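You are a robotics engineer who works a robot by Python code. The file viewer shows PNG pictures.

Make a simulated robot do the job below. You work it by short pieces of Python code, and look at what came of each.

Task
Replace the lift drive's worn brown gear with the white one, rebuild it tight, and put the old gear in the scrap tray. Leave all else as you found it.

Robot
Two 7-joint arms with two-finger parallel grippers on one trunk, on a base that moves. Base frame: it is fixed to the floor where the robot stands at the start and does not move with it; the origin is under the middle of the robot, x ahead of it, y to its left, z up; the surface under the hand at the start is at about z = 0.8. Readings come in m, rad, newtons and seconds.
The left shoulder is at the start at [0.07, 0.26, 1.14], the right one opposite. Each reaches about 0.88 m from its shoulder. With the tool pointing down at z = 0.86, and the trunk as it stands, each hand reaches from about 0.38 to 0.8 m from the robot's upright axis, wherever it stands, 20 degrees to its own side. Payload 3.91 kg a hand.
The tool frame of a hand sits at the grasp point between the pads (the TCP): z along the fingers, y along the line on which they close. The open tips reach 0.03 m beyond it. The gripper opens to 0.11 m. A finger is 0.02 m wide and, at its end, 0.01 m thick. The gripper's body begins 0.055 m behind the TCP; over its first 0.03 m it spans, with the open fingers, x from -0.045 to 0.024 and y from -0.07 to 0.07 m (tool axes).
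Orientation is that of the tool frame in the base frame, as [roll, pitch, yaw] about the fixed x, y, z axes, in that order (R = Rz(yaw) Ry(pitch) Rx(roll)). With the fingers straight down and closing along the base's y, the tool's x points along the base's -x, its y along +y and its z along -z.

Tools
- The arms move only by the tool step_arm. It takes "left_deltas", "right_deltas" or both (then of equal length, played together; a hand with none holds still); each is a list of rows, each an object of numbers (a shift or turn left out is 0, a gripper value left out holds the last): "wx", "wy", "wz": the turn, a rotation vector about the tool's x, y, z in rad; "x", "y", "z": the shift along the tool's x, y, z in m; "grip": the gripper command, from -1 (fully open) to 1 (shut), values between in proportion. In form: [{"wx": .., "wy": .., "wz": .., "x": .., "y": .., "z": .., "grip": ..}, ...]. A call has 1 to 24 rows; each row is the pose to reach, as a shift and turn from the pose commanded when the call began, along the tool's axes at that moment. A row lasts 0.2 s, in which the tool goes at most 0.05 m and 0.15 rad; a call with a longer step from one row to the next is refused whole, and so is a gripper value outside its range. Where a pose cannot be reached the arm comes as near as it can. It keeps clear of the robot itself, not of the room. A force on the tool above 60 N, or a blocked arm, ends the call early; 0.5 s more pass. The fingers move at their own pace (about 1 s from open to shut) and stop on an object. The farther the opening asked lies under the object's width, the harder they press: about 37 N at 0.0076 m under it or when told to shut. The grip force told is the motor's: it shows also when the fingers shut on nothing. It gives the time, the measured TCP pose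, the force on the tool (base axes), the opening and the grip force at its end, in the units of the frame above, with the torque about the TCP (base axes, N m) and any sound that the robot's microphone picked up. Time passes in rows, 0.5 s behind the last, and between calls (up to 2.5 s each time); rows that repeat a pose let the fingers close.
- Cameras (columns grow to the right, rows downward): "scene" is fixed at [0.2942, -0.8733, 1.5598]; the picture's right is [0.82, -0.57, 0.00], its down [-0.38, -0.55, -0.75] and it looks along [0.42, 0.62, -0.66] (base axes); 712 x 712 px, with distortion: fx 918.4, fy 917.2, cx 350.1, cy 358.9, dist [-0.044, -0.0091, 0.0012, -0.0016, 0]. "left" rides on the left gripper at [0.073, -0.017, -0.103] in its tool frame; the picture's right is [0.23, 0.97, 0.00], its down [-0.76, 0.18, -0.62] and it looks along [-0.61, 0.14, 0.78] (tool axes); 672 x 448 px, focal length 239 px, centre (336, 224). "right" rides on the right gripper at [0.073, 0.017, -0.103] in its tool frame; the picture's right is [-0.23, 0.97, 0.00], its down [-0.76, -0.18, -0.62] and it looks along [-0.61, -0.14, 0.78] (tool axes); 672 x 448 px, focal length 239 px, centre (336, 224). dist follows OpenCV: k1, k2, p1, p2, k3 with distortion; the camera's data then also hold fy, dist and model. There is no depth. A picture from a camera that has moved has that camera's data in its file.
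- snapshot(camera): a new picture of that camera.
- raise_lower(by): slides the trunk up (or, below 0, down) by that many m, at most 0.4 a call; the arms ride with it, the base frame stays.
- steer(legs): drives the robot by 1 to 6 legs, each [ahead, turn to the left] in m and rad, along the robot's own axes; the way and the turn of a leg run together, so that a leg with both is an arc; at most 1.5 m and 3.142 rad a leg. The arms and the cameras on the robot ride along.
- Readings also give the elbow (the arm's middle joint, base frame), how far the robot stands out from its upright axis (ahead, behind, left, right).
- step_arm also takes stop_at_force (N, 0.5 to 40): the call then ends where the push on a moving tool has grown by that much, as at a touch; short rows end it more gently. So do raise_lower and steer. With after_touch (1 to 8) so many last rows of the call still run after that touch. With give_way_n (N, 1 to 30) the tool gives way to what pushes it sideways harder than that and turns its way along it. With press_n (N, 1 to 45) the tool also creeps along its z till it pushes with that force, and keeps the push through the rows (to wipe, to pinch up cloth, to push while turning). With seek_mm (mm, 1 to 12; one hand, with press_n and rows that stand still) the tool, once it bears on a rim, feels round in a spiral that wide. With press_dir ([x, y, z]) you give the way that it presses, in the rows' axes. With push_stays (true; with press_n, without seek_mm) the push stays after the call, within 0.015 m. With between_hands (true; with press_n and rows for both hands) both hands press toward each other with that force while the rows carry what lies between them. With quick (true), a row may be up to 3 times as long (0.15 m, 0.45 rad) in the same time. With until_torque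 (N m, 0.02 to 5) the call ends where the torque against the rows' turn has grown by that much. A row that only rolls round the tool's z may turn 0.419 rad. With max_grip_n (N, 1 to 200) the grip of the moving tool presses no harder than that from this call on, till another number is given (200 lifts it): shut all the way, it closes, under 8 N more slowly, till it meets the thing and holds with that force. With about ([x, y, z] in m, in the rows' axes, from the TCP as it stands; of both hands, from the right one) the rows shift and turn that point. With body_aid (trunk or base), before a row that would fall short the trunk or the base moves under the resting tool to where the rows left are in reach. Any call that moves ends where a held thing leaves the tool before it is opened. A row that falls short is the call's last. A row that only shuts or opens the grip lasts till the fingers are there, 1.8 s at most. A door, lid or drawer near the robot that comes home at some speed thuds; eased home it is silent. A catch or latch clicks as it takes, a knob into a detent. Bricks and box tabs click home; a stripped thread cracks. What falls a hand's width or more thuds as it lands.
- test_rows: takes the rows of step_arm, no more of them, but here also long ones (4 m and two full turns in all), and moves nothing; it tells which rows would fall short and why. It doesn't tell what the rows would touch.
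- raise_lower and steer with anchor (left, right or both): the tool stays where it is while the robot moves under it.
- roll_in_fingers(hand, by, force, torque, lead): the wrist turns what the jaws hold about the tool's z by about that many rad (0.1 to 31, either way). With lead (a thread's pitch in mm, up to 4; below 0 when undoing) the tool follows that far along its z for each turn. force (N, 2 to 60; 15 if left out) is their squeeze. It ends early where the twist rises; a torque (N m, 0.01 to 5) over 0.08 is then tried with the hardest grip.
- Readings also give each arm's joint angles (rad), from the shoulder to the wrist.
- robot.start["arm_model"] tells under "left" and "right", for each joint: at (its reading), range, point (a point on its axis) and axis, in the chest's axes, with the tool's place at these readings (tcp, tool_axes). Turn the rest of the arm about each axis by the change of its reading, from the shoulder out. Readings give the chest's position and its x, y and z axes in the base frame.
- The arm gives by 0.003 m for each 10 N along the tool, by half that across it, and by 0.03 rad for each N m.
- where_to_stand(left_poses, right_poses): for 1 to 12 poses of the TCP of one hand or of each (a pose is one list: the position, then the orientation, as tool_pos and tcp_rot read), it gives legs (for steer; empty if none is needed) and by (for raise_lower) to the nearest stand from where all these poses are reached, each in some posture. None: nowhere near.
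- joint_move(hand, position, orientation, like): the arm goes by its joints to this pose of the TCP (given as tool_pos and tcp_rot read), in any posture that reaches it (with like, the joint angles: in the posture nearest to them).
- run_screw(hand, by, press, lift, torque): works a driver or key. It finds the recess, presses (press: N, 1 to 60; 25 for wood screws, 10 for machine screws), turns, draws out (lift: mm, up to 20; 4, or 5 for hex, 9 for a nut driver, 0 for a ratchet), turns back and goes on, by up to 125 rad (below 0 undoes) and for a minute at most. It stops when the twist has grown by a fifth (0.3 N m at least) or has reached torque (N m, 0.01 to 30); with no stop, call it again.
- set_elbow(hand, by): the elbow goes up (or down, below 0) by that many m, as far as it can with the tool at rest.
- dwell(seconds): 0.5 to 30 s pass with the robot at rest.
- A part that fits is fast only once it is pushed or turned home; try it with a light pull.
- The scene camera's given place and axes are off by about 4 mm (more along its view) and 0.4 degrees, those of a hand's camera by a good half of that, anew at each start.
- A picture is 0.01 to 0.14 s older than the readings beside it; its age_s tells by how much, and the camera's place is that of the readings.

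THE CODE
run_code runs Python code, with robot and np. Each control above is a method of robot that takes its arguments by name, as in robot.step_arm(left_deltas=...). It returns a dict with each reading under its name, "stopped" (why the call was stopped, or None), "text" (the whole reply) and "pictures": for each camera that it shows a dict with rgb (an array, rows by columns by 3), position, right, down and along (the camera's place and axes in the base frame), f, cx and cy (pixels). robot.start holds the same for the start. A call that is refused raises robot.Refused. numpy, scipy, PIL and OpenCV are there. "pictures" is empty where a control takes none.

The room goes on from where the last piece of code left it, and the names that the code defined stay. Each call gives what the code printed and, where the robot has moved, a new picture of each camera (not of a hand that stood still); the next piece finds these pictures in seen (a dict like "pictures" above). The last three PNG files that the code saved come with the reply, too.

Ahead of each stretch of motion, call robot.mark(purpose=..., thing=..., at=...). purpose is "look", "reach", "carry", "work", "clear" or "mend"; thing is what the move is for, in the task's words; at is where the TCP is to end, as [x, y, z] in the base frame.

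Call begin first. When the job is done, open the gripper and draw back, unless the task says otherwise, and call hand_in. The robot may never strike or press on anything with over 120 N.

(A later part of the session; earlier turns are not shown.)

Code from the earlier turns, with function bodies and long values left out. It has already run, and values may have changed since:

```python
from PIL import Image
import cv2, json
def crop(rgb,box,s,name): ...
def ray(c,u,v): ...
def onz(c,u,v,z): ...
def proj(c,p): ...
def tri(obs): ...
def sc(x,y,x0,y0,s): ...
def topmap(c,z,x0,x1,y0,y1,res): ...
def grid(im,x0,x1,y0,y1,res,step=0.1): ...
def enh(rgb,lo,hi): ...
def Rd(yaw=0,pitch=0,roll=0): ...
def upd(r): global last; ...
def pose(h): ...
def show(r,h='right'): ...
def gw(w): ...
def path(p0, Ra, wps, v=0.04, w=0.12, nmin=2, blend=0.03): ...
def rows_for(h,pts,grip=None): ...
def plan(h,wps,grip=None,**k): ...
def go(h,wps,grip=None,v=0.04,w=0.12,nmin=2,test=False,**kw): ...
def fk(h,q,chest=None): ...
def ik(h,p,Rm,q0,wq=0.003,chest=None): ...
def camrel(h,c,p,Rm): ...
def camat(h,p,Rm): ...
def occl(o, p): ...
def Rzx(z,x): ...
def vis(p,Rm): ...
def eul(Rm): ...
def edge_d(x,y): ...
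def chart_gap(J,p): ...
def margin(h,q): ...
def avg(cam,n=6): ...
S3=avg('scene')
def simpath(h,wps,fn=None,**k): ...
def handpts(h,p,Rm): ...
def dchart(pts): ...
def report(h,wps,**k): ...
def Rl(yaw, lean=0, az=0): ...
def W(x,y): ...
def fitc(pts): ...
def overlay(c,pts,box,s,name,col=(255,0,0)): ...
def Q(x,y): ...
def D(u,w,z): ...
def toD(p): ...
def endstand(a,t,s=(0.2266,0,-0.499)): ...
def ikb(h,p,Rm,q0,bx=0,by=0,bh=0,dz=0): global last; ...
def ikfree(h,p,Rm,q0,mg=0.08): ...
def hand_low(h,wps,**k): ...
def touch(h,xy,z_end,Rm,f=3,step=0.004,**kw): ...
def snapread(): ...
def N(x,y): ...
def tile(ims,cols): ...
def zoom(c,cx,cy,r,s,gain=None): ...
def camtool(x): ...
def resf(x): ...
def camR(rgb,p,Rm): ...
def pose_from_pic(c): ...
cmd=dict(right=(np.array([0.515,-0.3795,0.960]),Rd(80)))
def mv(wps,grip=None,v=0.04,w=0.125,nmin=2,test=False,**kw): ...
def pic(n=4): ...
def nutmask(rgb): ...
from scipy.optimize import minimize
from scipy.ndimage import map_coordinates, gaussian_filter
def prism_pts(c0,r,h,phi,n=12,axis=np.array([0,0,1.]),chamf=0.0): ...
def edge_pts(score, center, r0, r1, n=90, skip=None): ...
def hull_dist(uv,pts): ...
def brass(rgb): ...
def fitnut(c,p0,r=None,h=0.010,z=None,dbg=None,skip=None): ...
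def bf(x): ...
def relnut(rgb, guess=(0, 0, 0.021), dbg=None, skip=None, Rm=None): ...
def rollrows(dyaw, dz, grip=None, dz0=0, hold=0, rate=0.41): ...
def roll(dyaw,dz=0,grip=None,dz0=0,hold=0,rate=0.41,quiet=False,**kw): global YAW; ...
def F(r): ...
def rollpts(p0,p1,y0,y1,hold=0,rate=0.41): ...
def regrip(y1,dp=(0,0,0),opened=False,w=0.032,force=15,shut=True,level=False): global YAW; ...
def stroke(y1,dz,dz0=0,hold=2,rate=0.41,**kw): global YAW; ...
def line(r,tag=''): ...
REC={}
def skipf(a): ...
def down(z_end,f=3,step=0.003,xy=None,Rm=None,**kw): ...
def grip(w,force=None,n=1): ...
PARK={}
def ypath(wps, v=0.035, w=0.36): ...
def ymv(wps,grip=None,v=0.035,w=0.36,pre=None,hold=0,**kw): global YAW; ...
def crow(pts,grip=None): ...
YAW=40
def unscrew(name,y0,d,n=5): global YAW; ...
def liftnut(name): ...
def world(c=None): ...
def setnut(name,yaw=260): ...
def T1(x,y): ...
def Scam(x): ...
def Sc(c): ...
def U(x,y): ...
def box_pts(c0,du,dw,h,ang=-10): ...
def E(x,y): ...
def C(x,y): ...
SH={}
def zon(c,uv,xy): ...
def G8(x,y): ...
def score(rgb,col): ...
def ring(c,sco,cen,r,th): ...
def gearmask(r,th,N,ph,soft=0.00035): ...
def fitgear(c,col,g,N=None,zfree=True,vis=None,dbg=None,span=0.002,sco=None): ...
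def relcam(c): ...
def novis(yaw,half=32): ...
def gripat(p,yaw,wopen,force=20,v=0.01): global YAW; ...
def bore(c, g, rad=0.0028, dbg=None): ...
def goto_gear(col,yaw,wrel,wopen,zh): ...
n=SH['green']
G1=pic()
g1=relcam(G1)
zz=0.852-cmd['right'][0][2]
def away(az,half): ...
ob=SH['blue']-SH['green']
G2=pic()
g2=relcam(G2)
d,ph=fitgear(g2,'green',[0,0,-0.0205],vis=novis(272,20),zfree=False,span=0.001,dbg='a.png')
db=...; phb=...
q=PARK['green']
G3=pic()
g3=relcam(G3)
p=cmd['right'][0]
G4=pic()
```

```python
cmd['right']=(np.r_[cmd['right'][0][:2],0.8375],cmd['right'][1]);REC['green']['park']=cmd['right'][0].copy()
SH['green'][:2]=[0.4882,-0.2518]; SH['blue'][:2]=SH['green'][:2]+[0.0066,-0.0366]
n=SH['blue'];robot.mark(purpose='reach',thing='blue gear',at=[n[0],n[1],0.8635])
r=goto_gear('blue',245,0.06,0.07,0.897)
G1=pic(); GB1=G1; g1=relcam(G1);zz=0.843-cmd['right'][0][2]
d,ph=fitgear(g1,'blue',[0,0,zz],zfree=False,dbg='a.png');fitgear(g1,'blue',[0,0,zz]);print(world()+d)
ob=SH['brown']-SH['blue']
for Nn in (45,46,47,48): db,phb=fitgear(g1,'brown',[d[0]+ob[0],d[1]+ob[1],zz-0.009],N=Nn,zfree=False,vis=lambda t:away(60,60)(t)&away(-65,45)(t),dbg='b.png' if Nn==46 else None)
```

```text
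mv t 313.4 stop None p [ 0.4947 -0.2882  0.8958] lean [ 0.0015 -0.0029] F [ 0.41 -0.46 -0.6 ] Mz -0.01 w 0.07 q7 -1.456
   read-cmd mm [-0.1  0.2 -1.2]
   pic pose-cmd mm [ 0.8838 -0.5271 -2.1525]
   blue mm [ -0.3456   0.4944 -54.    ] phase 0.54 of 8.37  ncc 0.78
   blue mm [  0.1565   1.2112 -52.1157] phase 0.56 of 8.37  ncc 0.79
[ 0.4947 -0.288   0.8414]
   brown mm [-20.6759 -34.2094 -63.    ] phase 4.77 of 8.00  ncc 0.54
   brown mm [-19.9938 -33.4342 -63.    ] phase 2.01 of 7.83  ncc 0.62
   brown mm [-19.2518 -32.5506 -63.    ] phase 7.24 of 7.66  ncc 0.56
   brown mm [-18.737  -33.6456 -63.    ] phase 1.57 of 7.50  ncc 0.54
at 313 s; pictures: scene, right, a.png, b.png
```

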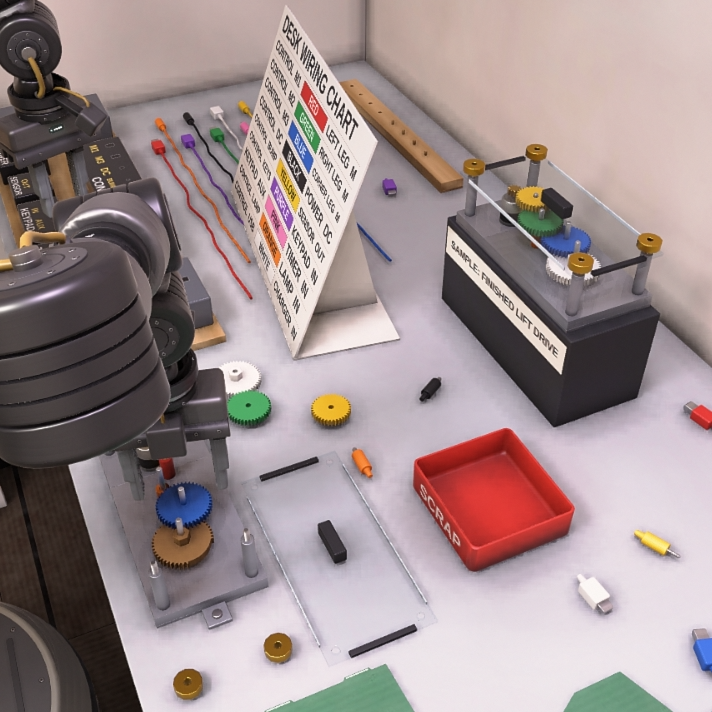

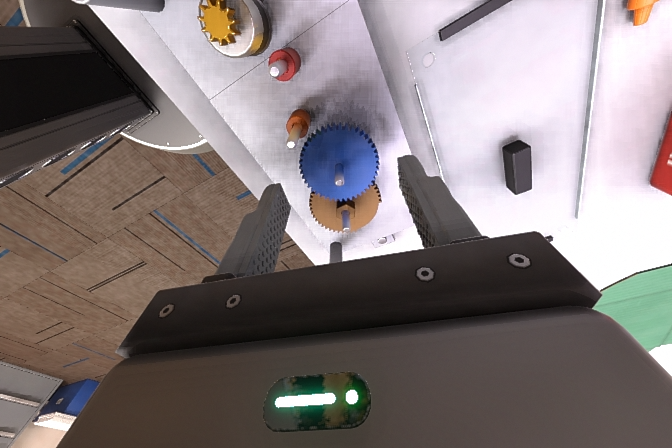

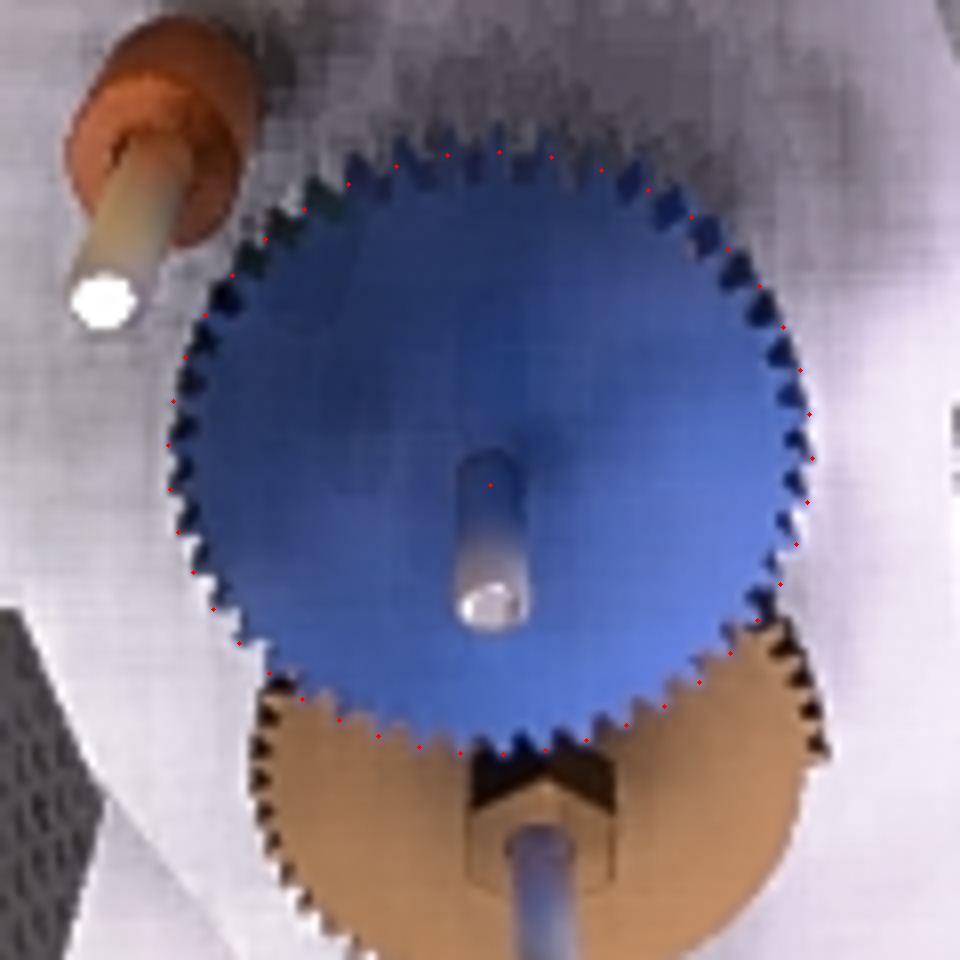

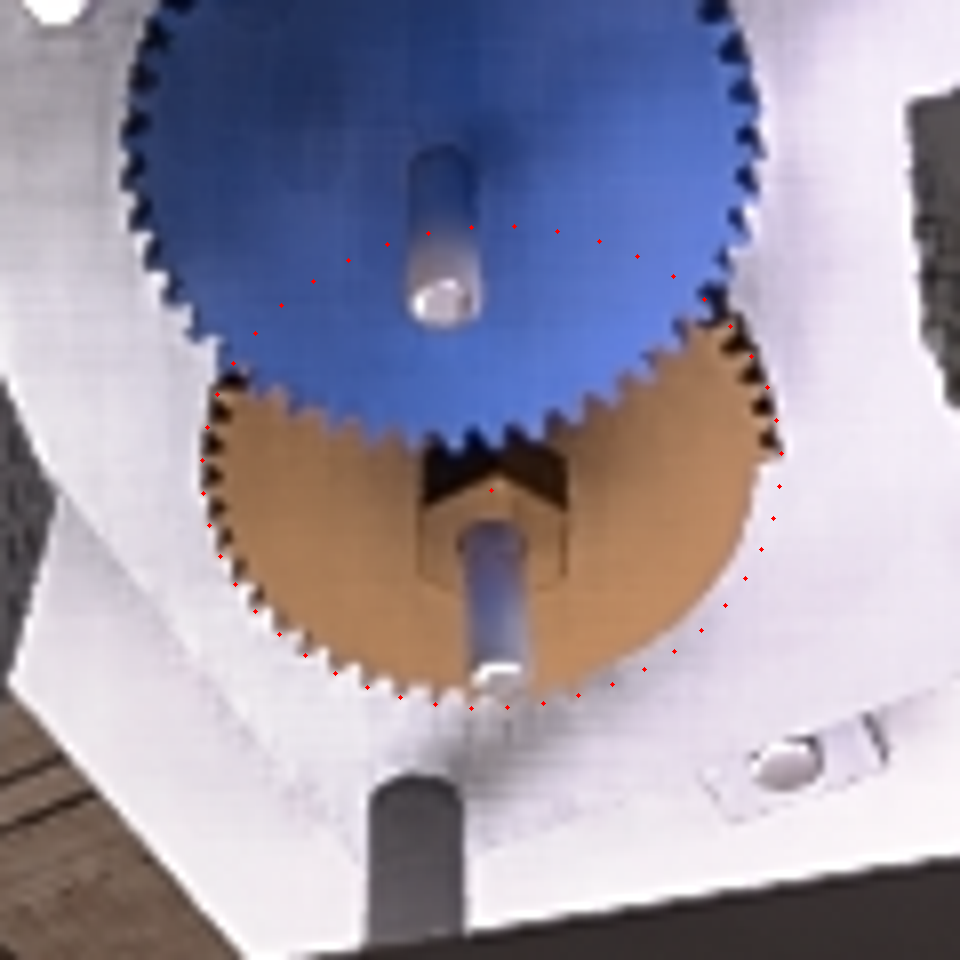

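```python
cmd['right']=(cmd['right'][0]+[0,0,-0.0012],cmd['right'][1])
r=gripat(np.r_[cmd['right'][0][:2]+[0,0.0004],0.8635],245,0.066)
G2=pic(); g2=relcam(G2)
d,ph=fitgear(g2,'blue',[0,0,-0.0205],vis=novis(245,20),zfree=False,span=0.001,dbg='a.png')
REC['blue']=dict(seat=cmd['right'][0].copy(),world=world(),img=G2,rel=d,ph=ph,low=2.0)
q=PARK['blue'];robot.mark(purpose='carry',thing='blue gear',at=[q[0],q[1],0.838])
r=mv([(cmd['right'][0]+[0,0,0.053],None)],v=0.007,stop_at_force=6)
G3=pic(); g3=relcam(G3); REC['blue'].update(bore=bore(g3,[0,0,-0.0205],rad=0.0031),img3=G3,world3=world())
fitgear(g3,'blue',REC['blue']['bore'],vis=novis(245,20),zfree=False,span=0.0005,dbg='b.png')
p=cmd['right'][0]
r=ymv([(p+[0.006,0.003,0.014],247),([q[0]-0.015,q[1]-0.008,0.928],258),([q[0],q[1],0.89],260),([q[0],q[1],0.846],260)],v=0.028,w=0.125)
r=down(0.833)
G4=pic(); b4=bore(relcam(G4),[0,0,-0.0205],rad=0.0031); REC['blue'].update(park=cmd['right'][0].copy(),pyaw=260,img4=G4)
```

```text
grip t 315.9 stop None p [ 0.4935 -0.289   0.8641] lean [-0.0002 -0.0043] F [-0.08 -0.05  0.02] Mz -0.01 w 0.0507 q7 -1.468
   gf 18.2
   pic pose-cmd mm [-0.4631 -0.423   0.1953]
   blue mm [  0.4938   0.7671 -20.5   ] phase 0.45 of 8.37  ncc 0.66
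t 318.5 stop None | p [ 0.4955 -0.2872  0.9183] yaw -115.0 z [ 0.0006 -0.0025 -1.    ] F [-0.4, 0.3, -1.5] M [0.01, 0.03, 0.01] w 0.0507 gf 17.5
   read-cmd mm [0.7 0.8 1.8]
   pic pose-cmd mm [0.4354 0.1216 1.2024]
   bore mm [  0.5127   0.8753 -20.5   ] px [339.8918 190.7092] q 1.33
   blue mm [  0.5624   0.8433 -20.5   ] phase 0.48 of 8.37  ncc 0.57
mv t 320.8 stop None p [ 0.6204 -0.2415  0.8468] lean [-0.0049 -0.0012] F [-0.1  0.5  0.4] Mz -0.02 w 0.0507 q7 -1.944
   read-cmd mm [ 1.3157 -1.0026  0.8   ]
down t 322.4 stop stopped in row 5 (right hand): the force on the tool changed by as much as was asked; the commanded pose now lies on the row's line, as far along as the tool got p [ 0.6208 -0.2411  0.8386] lean [-0.0049 -0.0012] F [-0.4  0.4  0.3] Mz 0.0 w 0.0507 q7 -1.948
   pic pose-cmd mm [ 1.4216 -2.9832  0.3121]
   bore mm [  0.0561   0.8369 -20.5   ] px [339.651 191.022] q 0.59
at 322 s; pictures: scene, right, a.png, b.png
```

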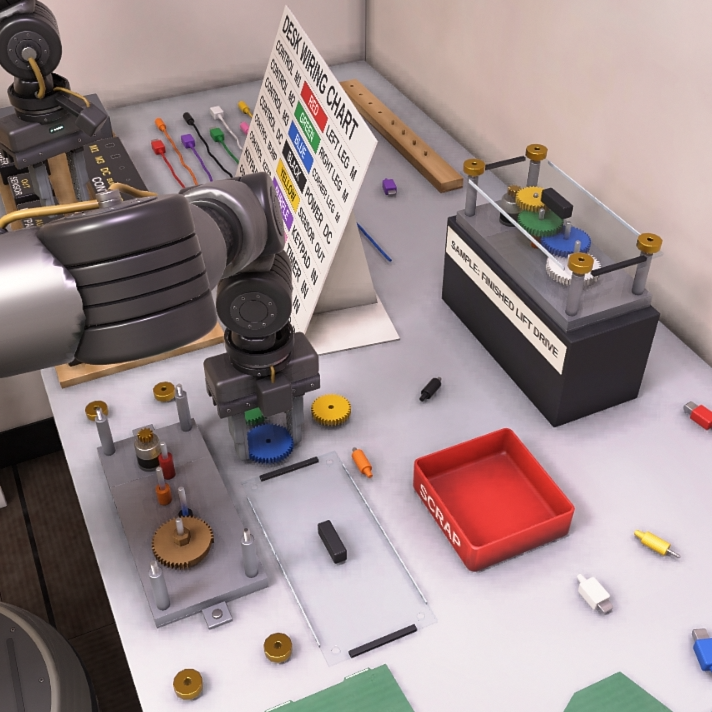

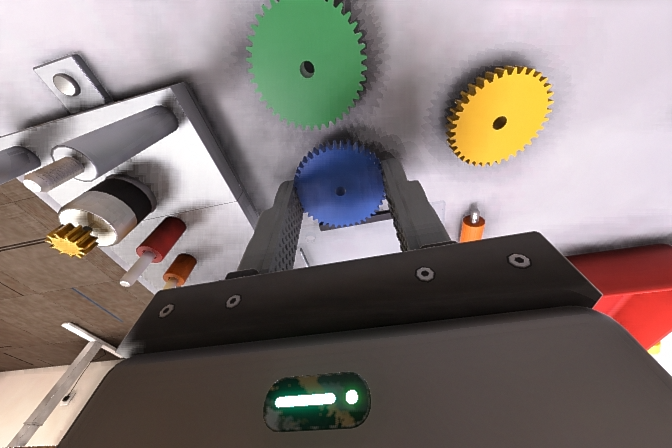

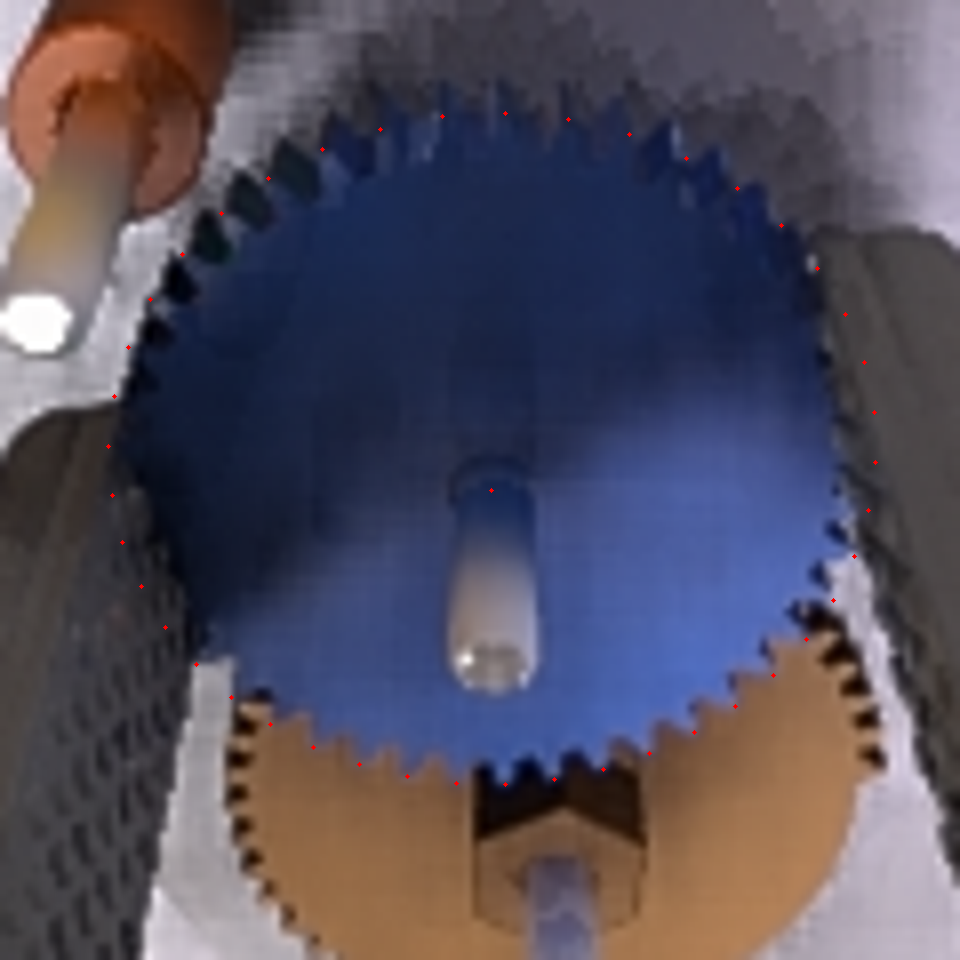

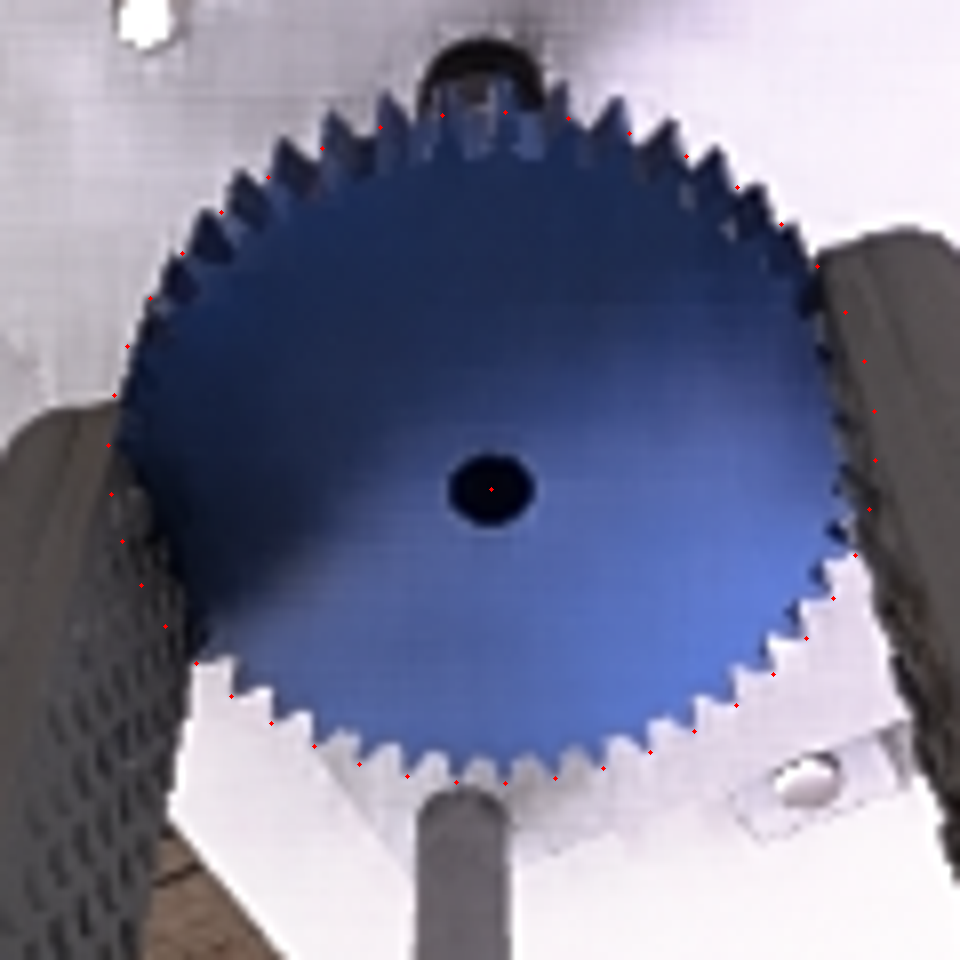

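```python
cmd['right']=(np.r_[cmd['right'][0][:2],0.8382],cmd['right'][1]);REC['blue']['park']=cmd['right'][0].copy()
SH['blue'][:2]=[0.4950,-0.2877]; SH['brown'][:2]=SH['blue'][:2]+[-0.0199,-0.0339]
n=SH['brown'];robot.mark(purpose='reach',thing='worn brown gear',at=[n[0],n[1],0.8655])
p=cmd['right'][0]
r=upd(robot.step_arm(right_deltas=[dict(grip=gw(0.064))]))
r=ymv([(p+[0,0,0.025],260),(p+[-0.017,-0.008,0.09],255)],v=0.033,w=0.125) if False else None
pts=ypath([(p+[0,0,0.025],260),(p+[-0.017,-0.008,0.092],255),([n[0]+0.012,n[1]+0.006,0.93],237),([n[0],n[1],0.917],235),([n[0],n[1],0.897],235)],0.033,0.125);pts+=[pts[-1]]*2
rows=crow(pts)
for k,q in enumerate(rows): q['grip']=gw(0.064) if k<3 else gw(0.03)
r=upd(robot.step_arm(right_deltas=rows));line(r);assert r['stopped'] is None
cmd['right']=pts[-1][:2];YAW=235
G1=pic(); GW1=G1; g1=relcam(G1);zz=0.834-cmd['right'][0][2]
d,ph=fitgear(g1,'brown',[0,0,zz],zfree=False,vis=lambda t:away(-65,45)(t)&novis(235,0)(t),dbg='a.png');print(world()+d)
tc=np.mean([onz(Sc(S3),u,v,0.84) for u,v in((414,461),(508,429),(575,510),(473,549))],0);print('tray',tc,[onz(Sc(S3),u,v,0.84) for u,v in((414,461),(508,429),(575,510),(473,549))])
for ln in (0,10,15,20):
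    print(ln,robot.test_rows(right_deltas=crow([(np.array([0.74,-0.43,0.93]),Rl(235,ln,-25),0),(np.array([0.757,-0.44,0.845]),Rl(235,ln,-25),0)]))['text'][:150])
```

```text
t 325.6 stop None p [ 0.4784 -0.3204  0.898 ] lean [0.0033 0.0001] F [-0.15  0.11 -0.1 ] Mz -0.05 w 0.0296 q7 -1.342
   pic pose-cmd mm [ 4.3934 -1.4513  1.3858]
   brown mm [ -2.4134  -0.0597 -63.    ] phase 2.30 of 7.83  ncc 0.64
[ 0.4764 -0.3215  0.8352]
tray [ 0.7668 -0.4464  0.84  ] [array([ 0.721 , -0.3743,  0.84  ]), array([ 0.8342, -0.3954,  0.84  ]), array([ 0.8136, -0.5187,  0.84  ]), array([ 0.6984, -0.4971,  0.84  ])]
0 right hand would fall short: row 1, 2 (row 1: joint 3 at its end (1 is at the shoulder); short by 0.021 m and 0.0 rad; another posture of the arm reac
10 every row is in reach
15 every row is in reach
20 every row is in reach
at 326 s; pictures: scene, right, a.png
```

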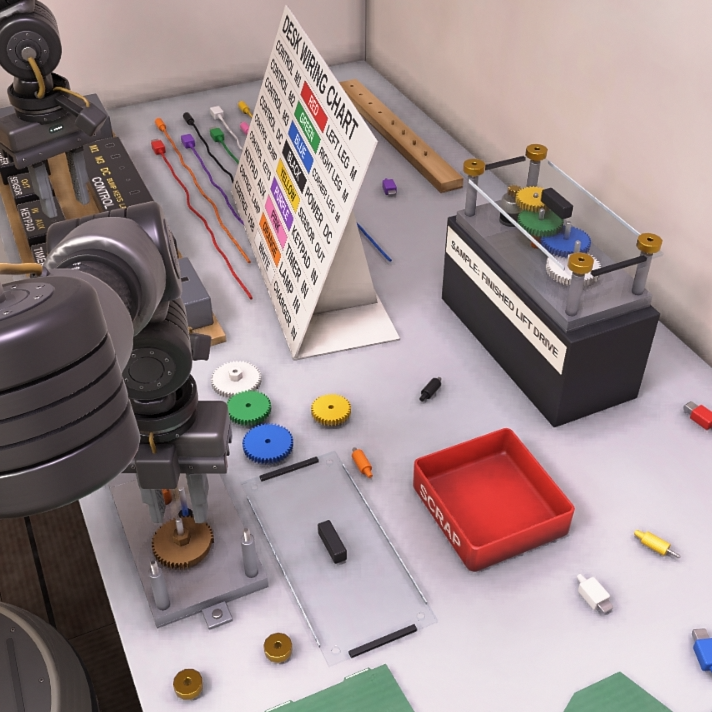

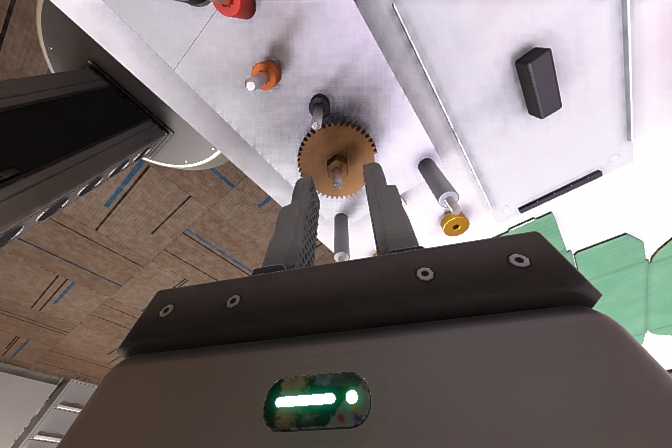

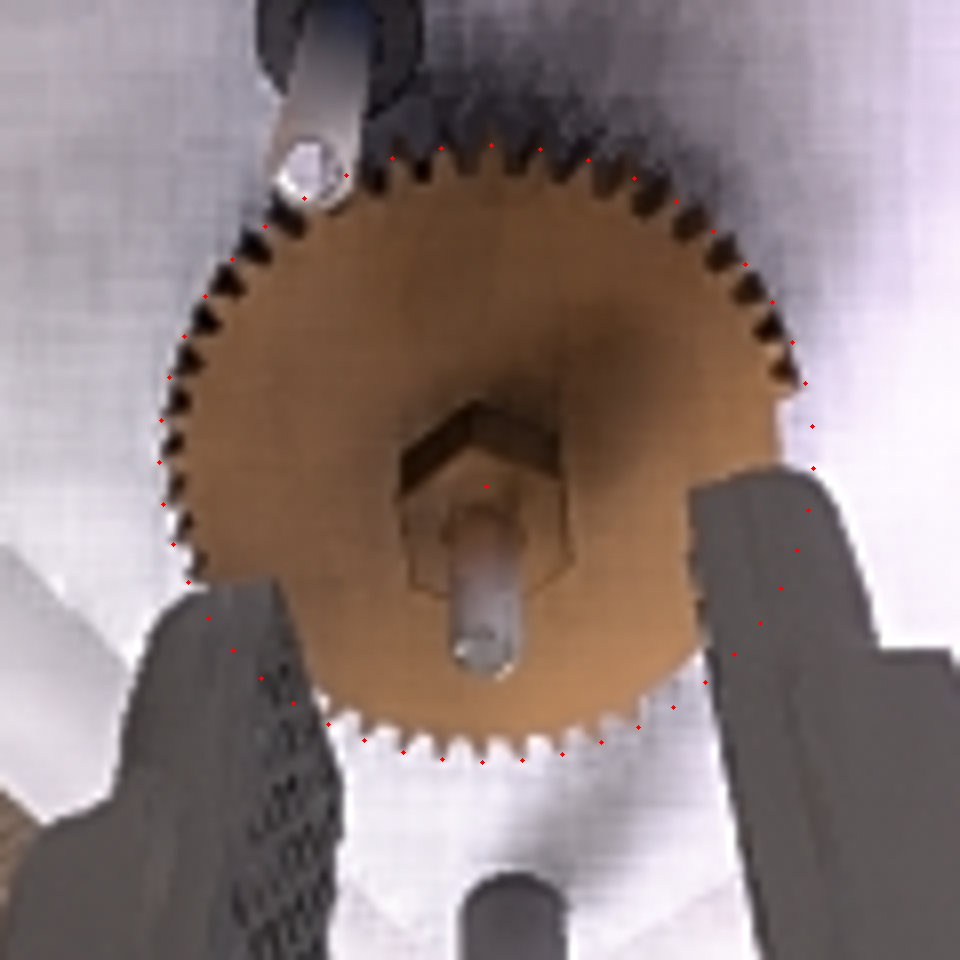

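```python
r=gripat(np.r_[cmd['right'][0][:2]+[0.0003,0.0],0.8655],235,0.028,force=25)
G2=pic(); g2=relcam(G2)
def visb(t): return away(-65,48)(t)&novis(235,0)(t)&away(200,45)(t)&away(280,45)(t)
d,ph=fitgear(g2,'brown',[0,0,-0.0315],zfree=False,span=0.001,vis=lambda t:np.abs((t-60+180)%360-180)<85,dbg='a.png')
REC['brown']=dict(seat=cmd['right'][0].copy(),world=world(),img=G2,rel=d,ph=ph)
robot.mark(purpose='carry',thing='worn brown gear',at=[0.76,-0.442,0.845])
r=mv([(cmd['right'][0]+[0,0,0.053],None)],v=0.007,stop_at_force=6)
G3=pic(); g3=relcam(G3); REC['brown'].update(bore=bore(g3,[0,0,-0.0215],rad=0.0031,dbg='b.png'),img3=G3,world3=world())
```

```text
grip t 328.0 stop None p [ 0.4759 -0.3218  0.8664] lean [0.0033 0.0002] F [-0.12 -0.07  0.2 ] Mz -0.01 w 0.0151 q7 -1.361
   gf 23.4
   pic pose-cmd mm [ 0.0763 -1.1682 -0.7484]
   brown mm [ -0.2013  -0.5064 -31.5   ] phase 2.28 of 7.83  ncc 0.75
t 330.9 stop None | p [ 0.476  -0.3212  0.9194] yaw -125.0 z [ 0.0038  0.001  -1.    ] F [0.1, 0.0, -0.2] M [-0.01, 0.0, -0.03] w 0.0151 gf 23.0
   read-cmd mm [0.6 0.4 0.9]
   pic pose-cmd mm [ 1.7091 -0.984   1.0774]
   bore mm [ -0.2734  -0.3004 -21.5   ] px [340.1462 191.8947] q 1.34
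at 331 s; pictures: scene, right, a.png, b.png
```

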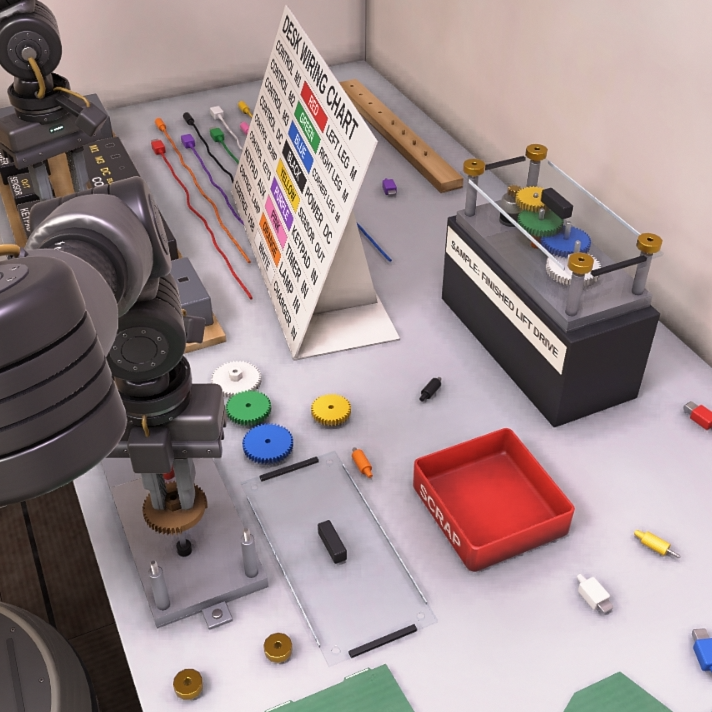

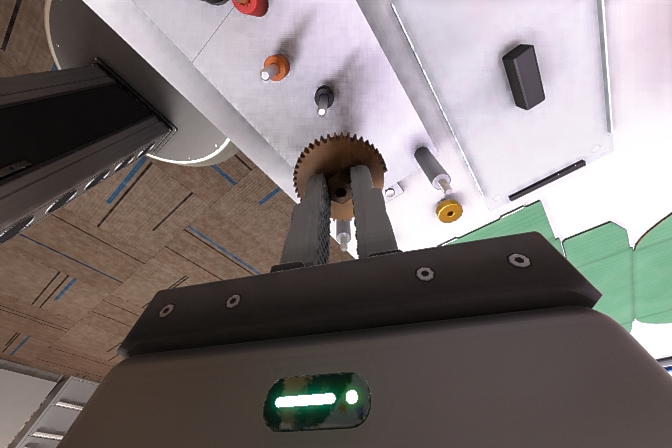

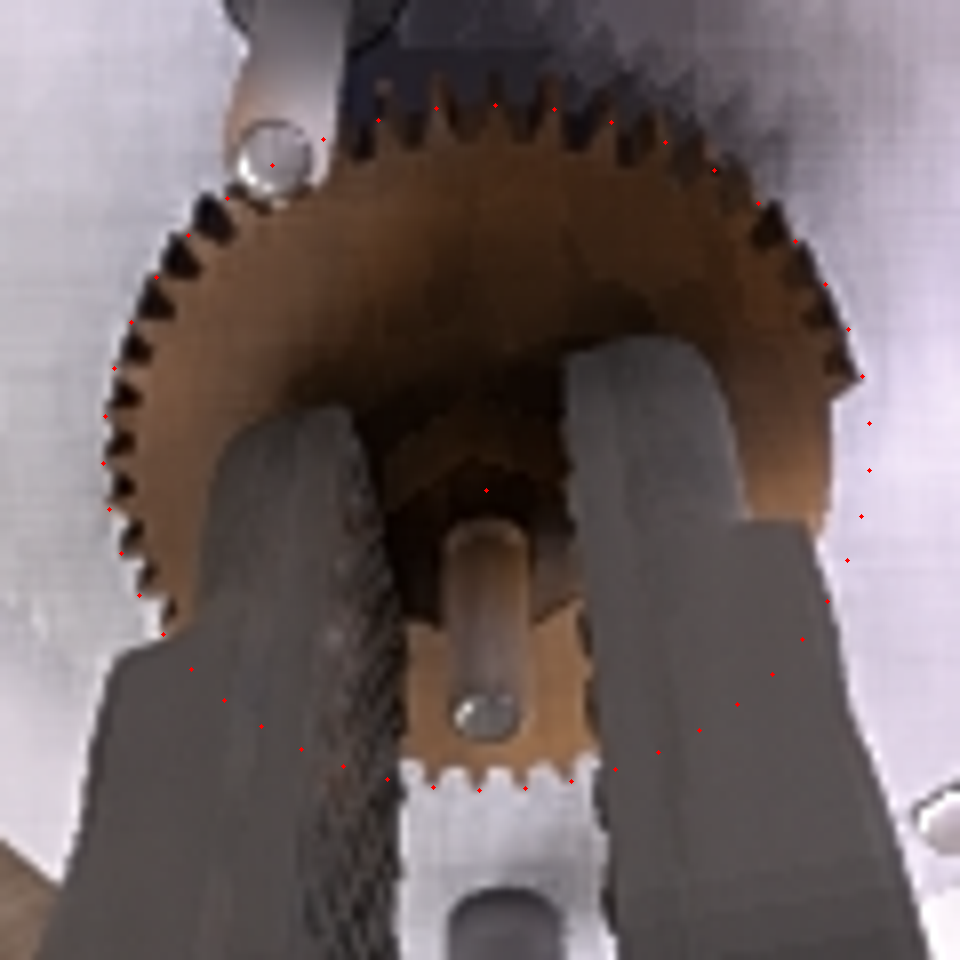

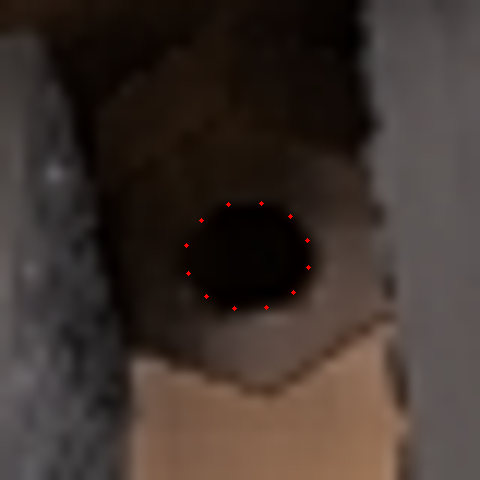

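```python
p=cmd['right'][0];RT=Rl(235,10,-25)
r=mv([(p+[0.004,0,0.022],Rd(235)),([0.60,-0.37,0.94],Rl(235,3,-25)),([0.745,-0.436,0.915],RT),([0.756,-0.441,0.89],RT),([0.756,-0.441,0.858],RT)],v=0.035)
r=down(0.838,f=3)
```

```text
t 333.8 stop None | p [ 0.7542 -0.4392  0.8594] yaw -125.2 z [ 0.1587 -0.071  -0.9848] F [0.3, -0.1, -0.4] M [0.0, -0.01, -0.01] w 0.0151 gf 23.9
   read-cmd mm [-1.8  1.8  1.4]
down t 335.4 stop stopped in row 6 (right hand): the force on the tool changed by as much as was asked; the commanded pose now lies on the row's line, as far along as the tool got p [ 0.7562 -0.4415  0.8472] lean [ 0.1579 -0.0704] F [0.3 0.6 0.6] Mz 0.02 w 0.0151 q7 -2.197
at 335 s; pictures: scene, right
```

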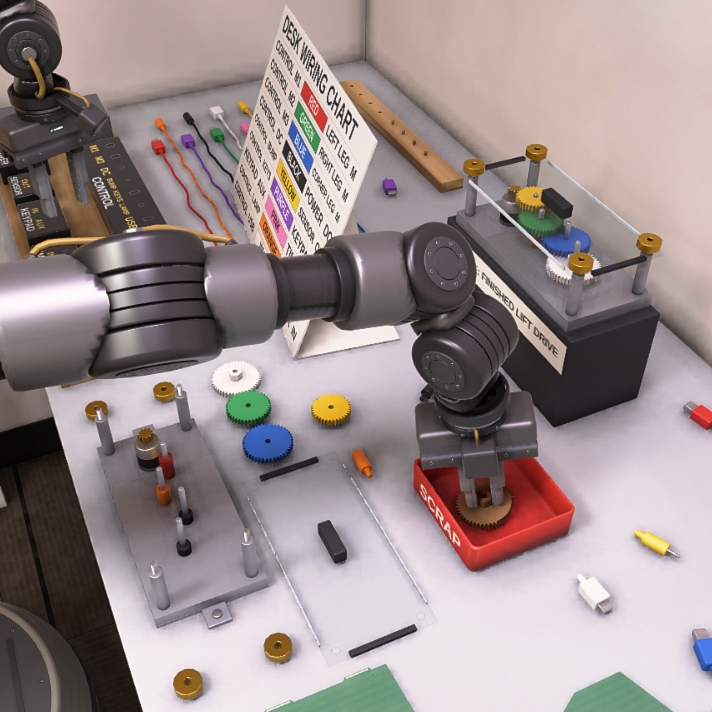

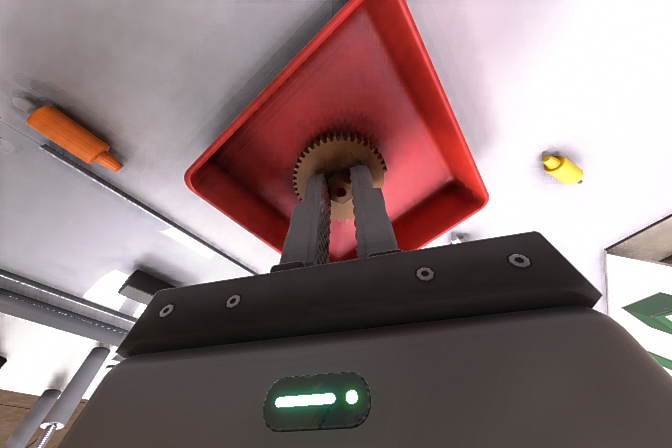

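```python
gw4=REC['green']['img4']
dW,phW=fitgear(gw4,'white',[0.647,-0.120,0.808],zfree=False,span=0.004,vis=away(75,50))
p=cmd['right'][0];n=dW
robot.mark(purpose='clear',thing='worn brown gear',at=[0.745,-0.43,0.92])
r=upd(robot.step_arm(right_deltas=[dict(grip=gw(0.03))]))
robot.mark(purpose='reach',thing='white gear',at=[n[0],n[1],0.8395])
r=mv([(p+[-0.004,0.002,0.035],RT),([0.735,-0.415,0.925],Rl(238,9,-25)),([0.675,-0.24,0.925],Rd(253)),([n[0],n[1]-0.006,0.905],Rd(260)),([n[0],n[1],0.885],Rd(260)),([n[0],n[1],0.862],Rd(260)),([n[0],n[1],0.862],Rd(260))],v=0.035);YAW=260
G1=pic(); g1=relcam(G1);zz=0.808-cmd['right'][0][2]
b=bore(g1,[0,0,zz+0.01],rad=0.0031)
d,ph=fitgear(g1,'white',[b[0],b[1],zz],zfree=False,span=0.0007,vis=lambda t:away(190,35)(t)&away(330,35)(t),dbg='a.png');print(world()+d)
```

```text
white mm [ 645.6626 -119.7231  808.    ] phase 3.59 of 7.83  ncc 0.87
t 339.5 stop None | p [ 0.6444 -0.1196  0.864 ] yaw -100.2 z [ 0.0027  0.0005 -1.    ] F [0.1, 0.9, 0.2] M [0.02, -0.02, -0.01] w 0.0301 gf 0.0
   read-cmd mm [-1.2626  0.1231  2.    ]
   pic pose-cmd mm [ 0.6915 -0.6988  0.6896]
   bore mm [  0.2435   0.7083 -44.    ] px [339.6481 172.9274] q 0.91
   white mm [  0.2523   0.6347 -54.    ] phase 4.06 of 7.83  ncc 0.88
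[ 0.6454 -0.1193  0.8095]
at 340 s; pictures: scene, right, a.png
```

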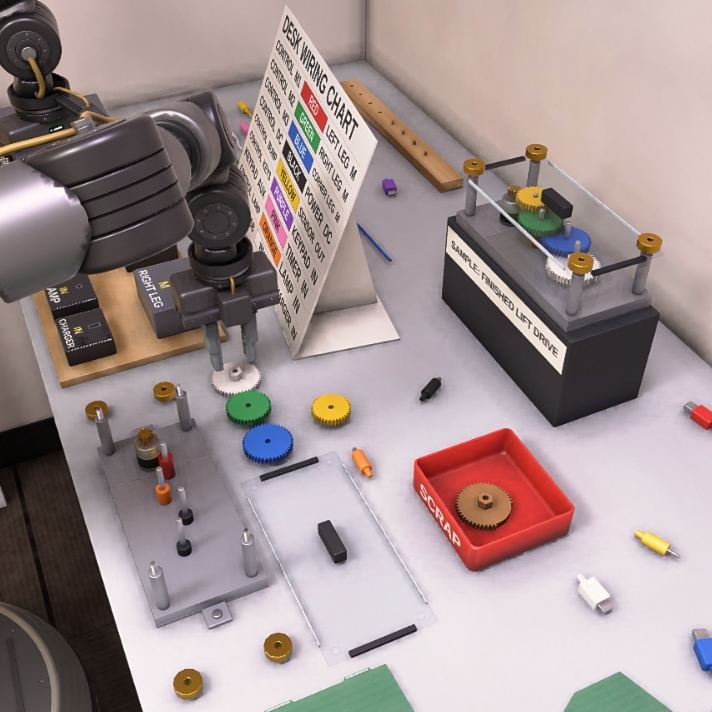

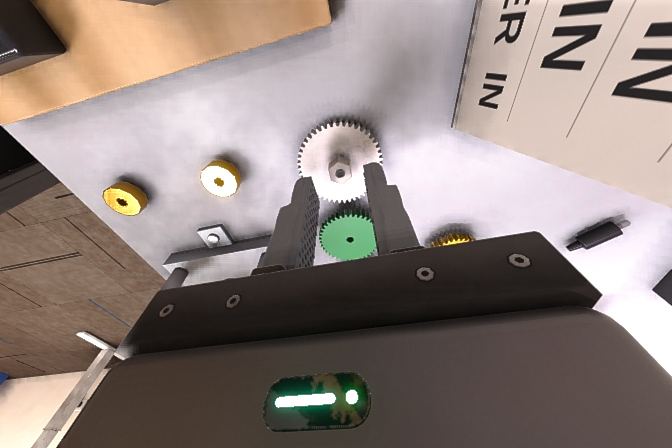

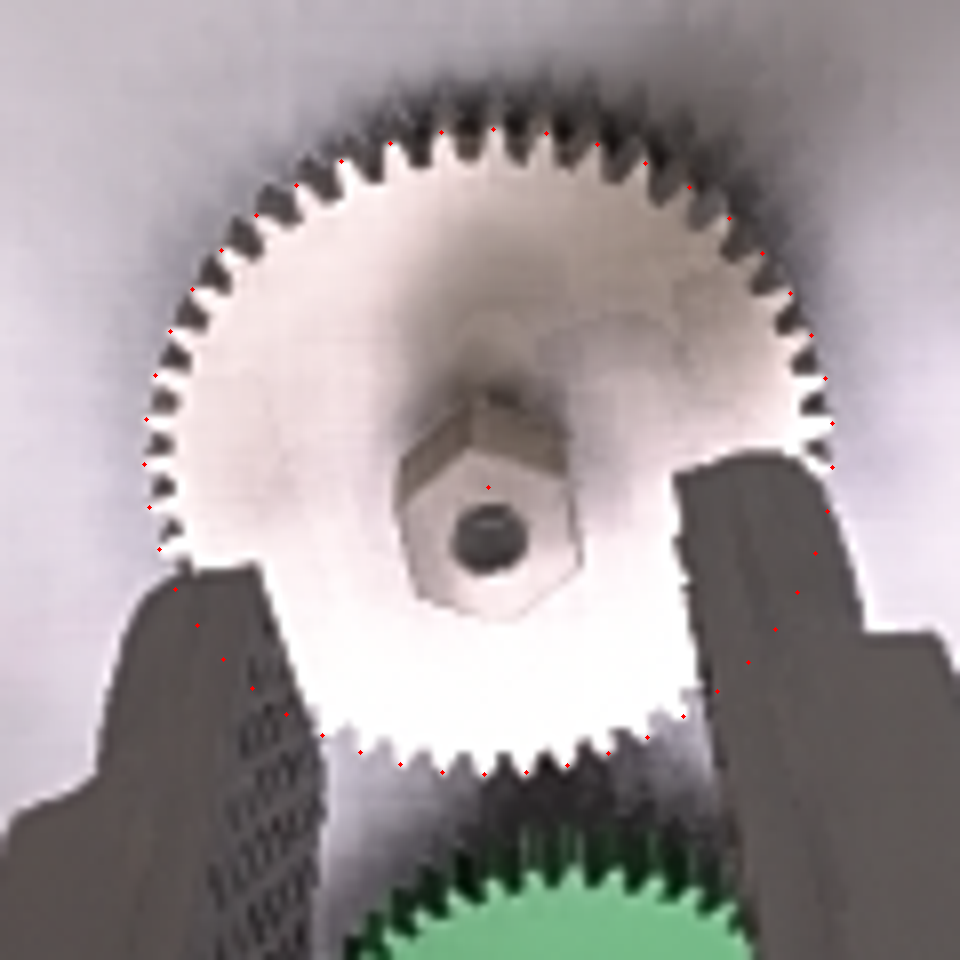

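```python
r=gripat(np.r_[cmd['right'][0][:2]+[0.0,0.0004],0.839],260,0.028,force=30)
G2=pic(); g2=relcam(G2)
b=bore(g2,[0,0,-0.0215],rad=0.0031,dbg='b.png')
d,ph=fitgear(g2,'white',[b[0],b[1],-0.0315],zfree=False,span=0.0007,vis=lambda t:np.abs((t-80+180)%360-180)<85,dbg='a.png')
print(world(), REC['brown']['world'],REC['brown']['world3'],REC['brown']['seat'])
```

```text
grip t 341.6 stop None p [ 0.6472 -0.1184  0.8395] lean [0.0008 0.0009] F [ 0.19 -0.06  0.4 ] Mz 0.0 w 0.0159 q7 -1.841
   gf 29.1
   pic pose-cmd mm [ 1.5701 -0.9738 -0.5926]
   bore mm [ -0.5651  -0.8682 -21.5   ] px [339.7669 192.7834] q 0.49
   white mm [ -0.0764  -0.5174 -31.5   ] phase 4.16 of 7.83  ncc 0.88
[ 0.6472 -0.1192  0.8391] [ 0.4757 -0.3222  0.8657] [ 0.4764 -0.3218  0.9195] [ 0.4754 -0.3216  0.8655]
at 342 s; pictures: scene, right, b.png, a.png
```

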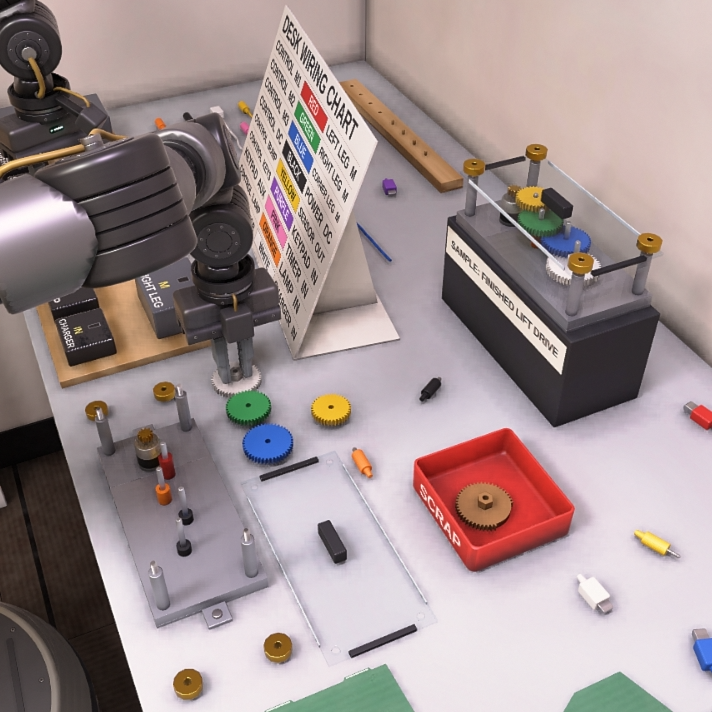

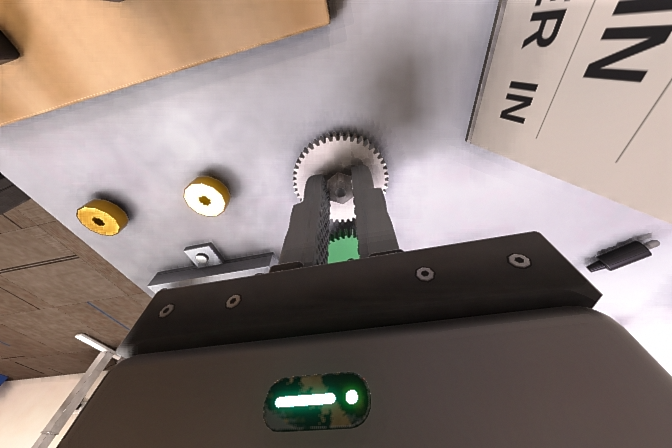

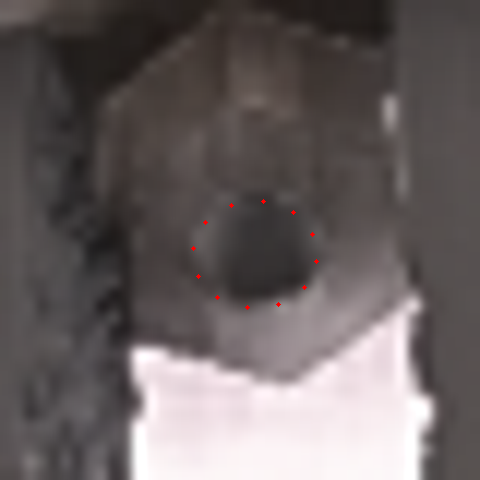

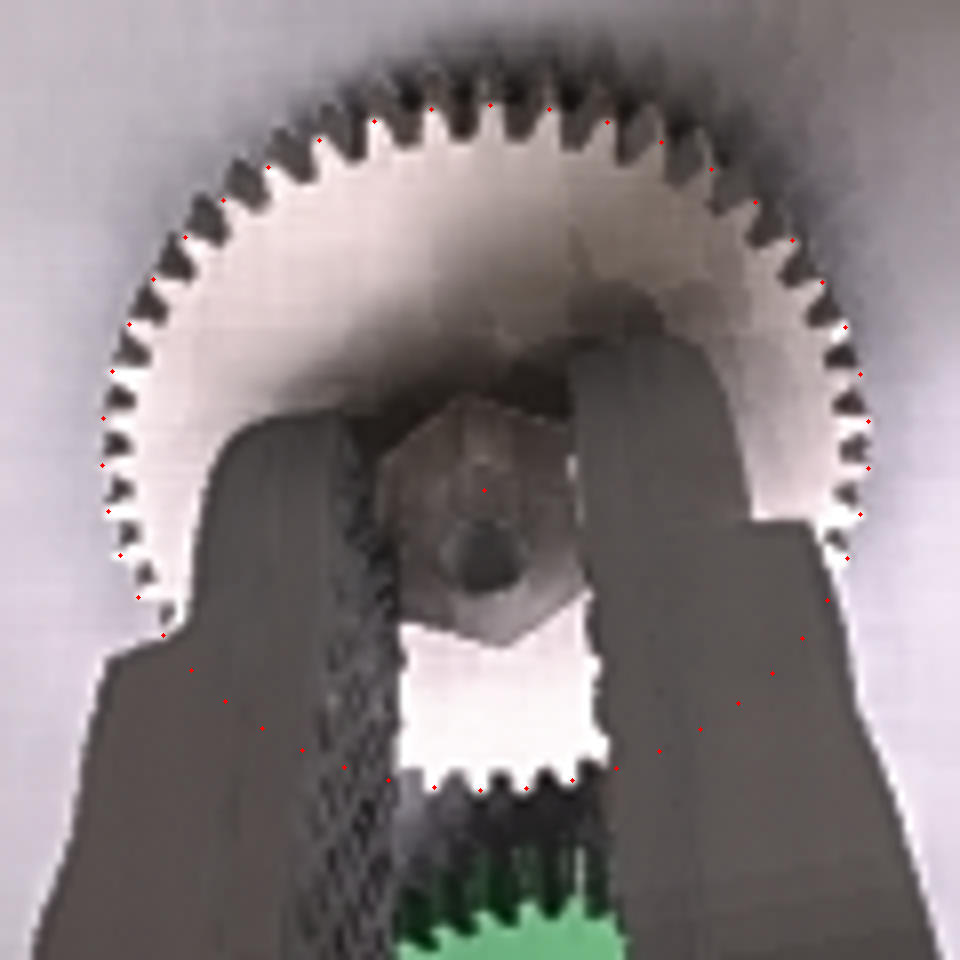

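```python
def rect(c,cen,half,res=0.0002):
    n=int(half/res);g=np.arange(-n,n+1)*res;X,Y=np.meshgrid(cen[0]+g,cen[1]+g)
    uv=proj(c,np.c_[X.ravel(),Y.ravel(),np.full(X.size,cen[2])]).astype(np.float32)
    return cv2.remap(c['rgb'],uv[:,0].reshape(X.shape),uv[:,1].reshape(X.shape),cv2.INTER_CUBIC)
def register(ref,cur,marks,srch=0.005,dbg=None):
    # where the hand stands now, minus where cmd says, taking ref as true
    out=[];ims=[]
    for cen,half in marks:
        a=rect(ref,cen,half);b=rect(cur,cen,half+srch)
        m=cv2.matchTemplate(b.astype(np.float32),a.astype(np.float32),cv2.TM_CCOEFF_NORMED);j,i=np.unravel_index(m.argmax(),m.shape)
        e=-np.array([i-(m.shape[1]-1)/2,j-(m.shape[0]-1)/2])*0.0002;out.append(e);print('   mark',np.round(toD(cen),3),'hand off mm',e*1000,'ncc %.2f'%m.max())
        ims+=[Image.fromarray(rect(ref,cen,0.012)).resize((300,300)),Image.fromarray(rect(cur,cen,0.012)).resize((300,300))]
    if dbg: tile(ims,4).save(dbg)
    return np.median(out,0)
def tip(col): return np.r_[SH[col][:2],0.864]
SH['brown'][:2]=[0.4754,-0.3218]
yw=234.56;seat=REC['brown']['seat'];p=cmd['right'][0]
robot.mark(purpose='carry',thing='white gear',at=[float(a) for a in seat])
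r=ymv([(p+[0,0,0.03],260),(p+[-0.012,-0.015,0.095],257),([seat[0]+0.015,seat[1]+0.017,0.94],236),([seat[0],seat[1],0.932],yw)],v=0.033,w=0.125)
r=ymv([([seat[0],seat[1],0.909],yw)],v=0.007,hold=1)
G5=pic(); e=register(REC['brown']['img3'],G5,[(tip('blue'),0.0045),(tip('green'),0.0045),(np.r_[SH['green'][:2],0.835],0.008),(np.r_[SH['blue'][:2],0.826],0.008)],dbg='a.png')
d5,ph5=fitgear(relcam(G5),'white',[0,0,-0.0315],zfree=False,span=0.0007,vis=lambda t:np.abs((t-55+180)%360-180)<85,dbg='b.png')
```

```text
mv t 344.5 stop None p [ 0.4758 -0.3221  0.9344] lean [0.0018 0.0036] F [-0.3  0.4  0.4] Mz -0.03 w 0.0159 q7 -1.328
   read-cmd mm [ 0.4 -0.5  2.4]
mv t 345.9 stop None p [ 0.4768 -0.3232  0.9106] lean [0.0018 0.0036] F [1.3 0.6 0.8] Mz 0.02 w 0.0159 q7 -1.337
   read-cmd mm [ 1.4 -1.6  1.6]
   pic pose-cmd mm [ 2.1008 -2.2584  1.7008]
   mark [ 0.006 -0.018  0.864] hand off mm [ 0.2 -1.4] ncc 0.74
   mark [-0.007  0.016  0.864] hand off mm [-0. -1.] ncc 0.83
   mark [-0.007  0.016  0.835] hand off mm [ 0.2 -1.2] ncc 0.95
   mark [ 0.006 -0.018  0.826] hand off mm [ 0.2 -1.2] ncc 0.91
   white mm [  0.0481  -0.5881 -31.5   ] phase 2.75 of 7.83  ncc 0.51
at 346 s; pictures: scene, right, a.png, b.png
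```

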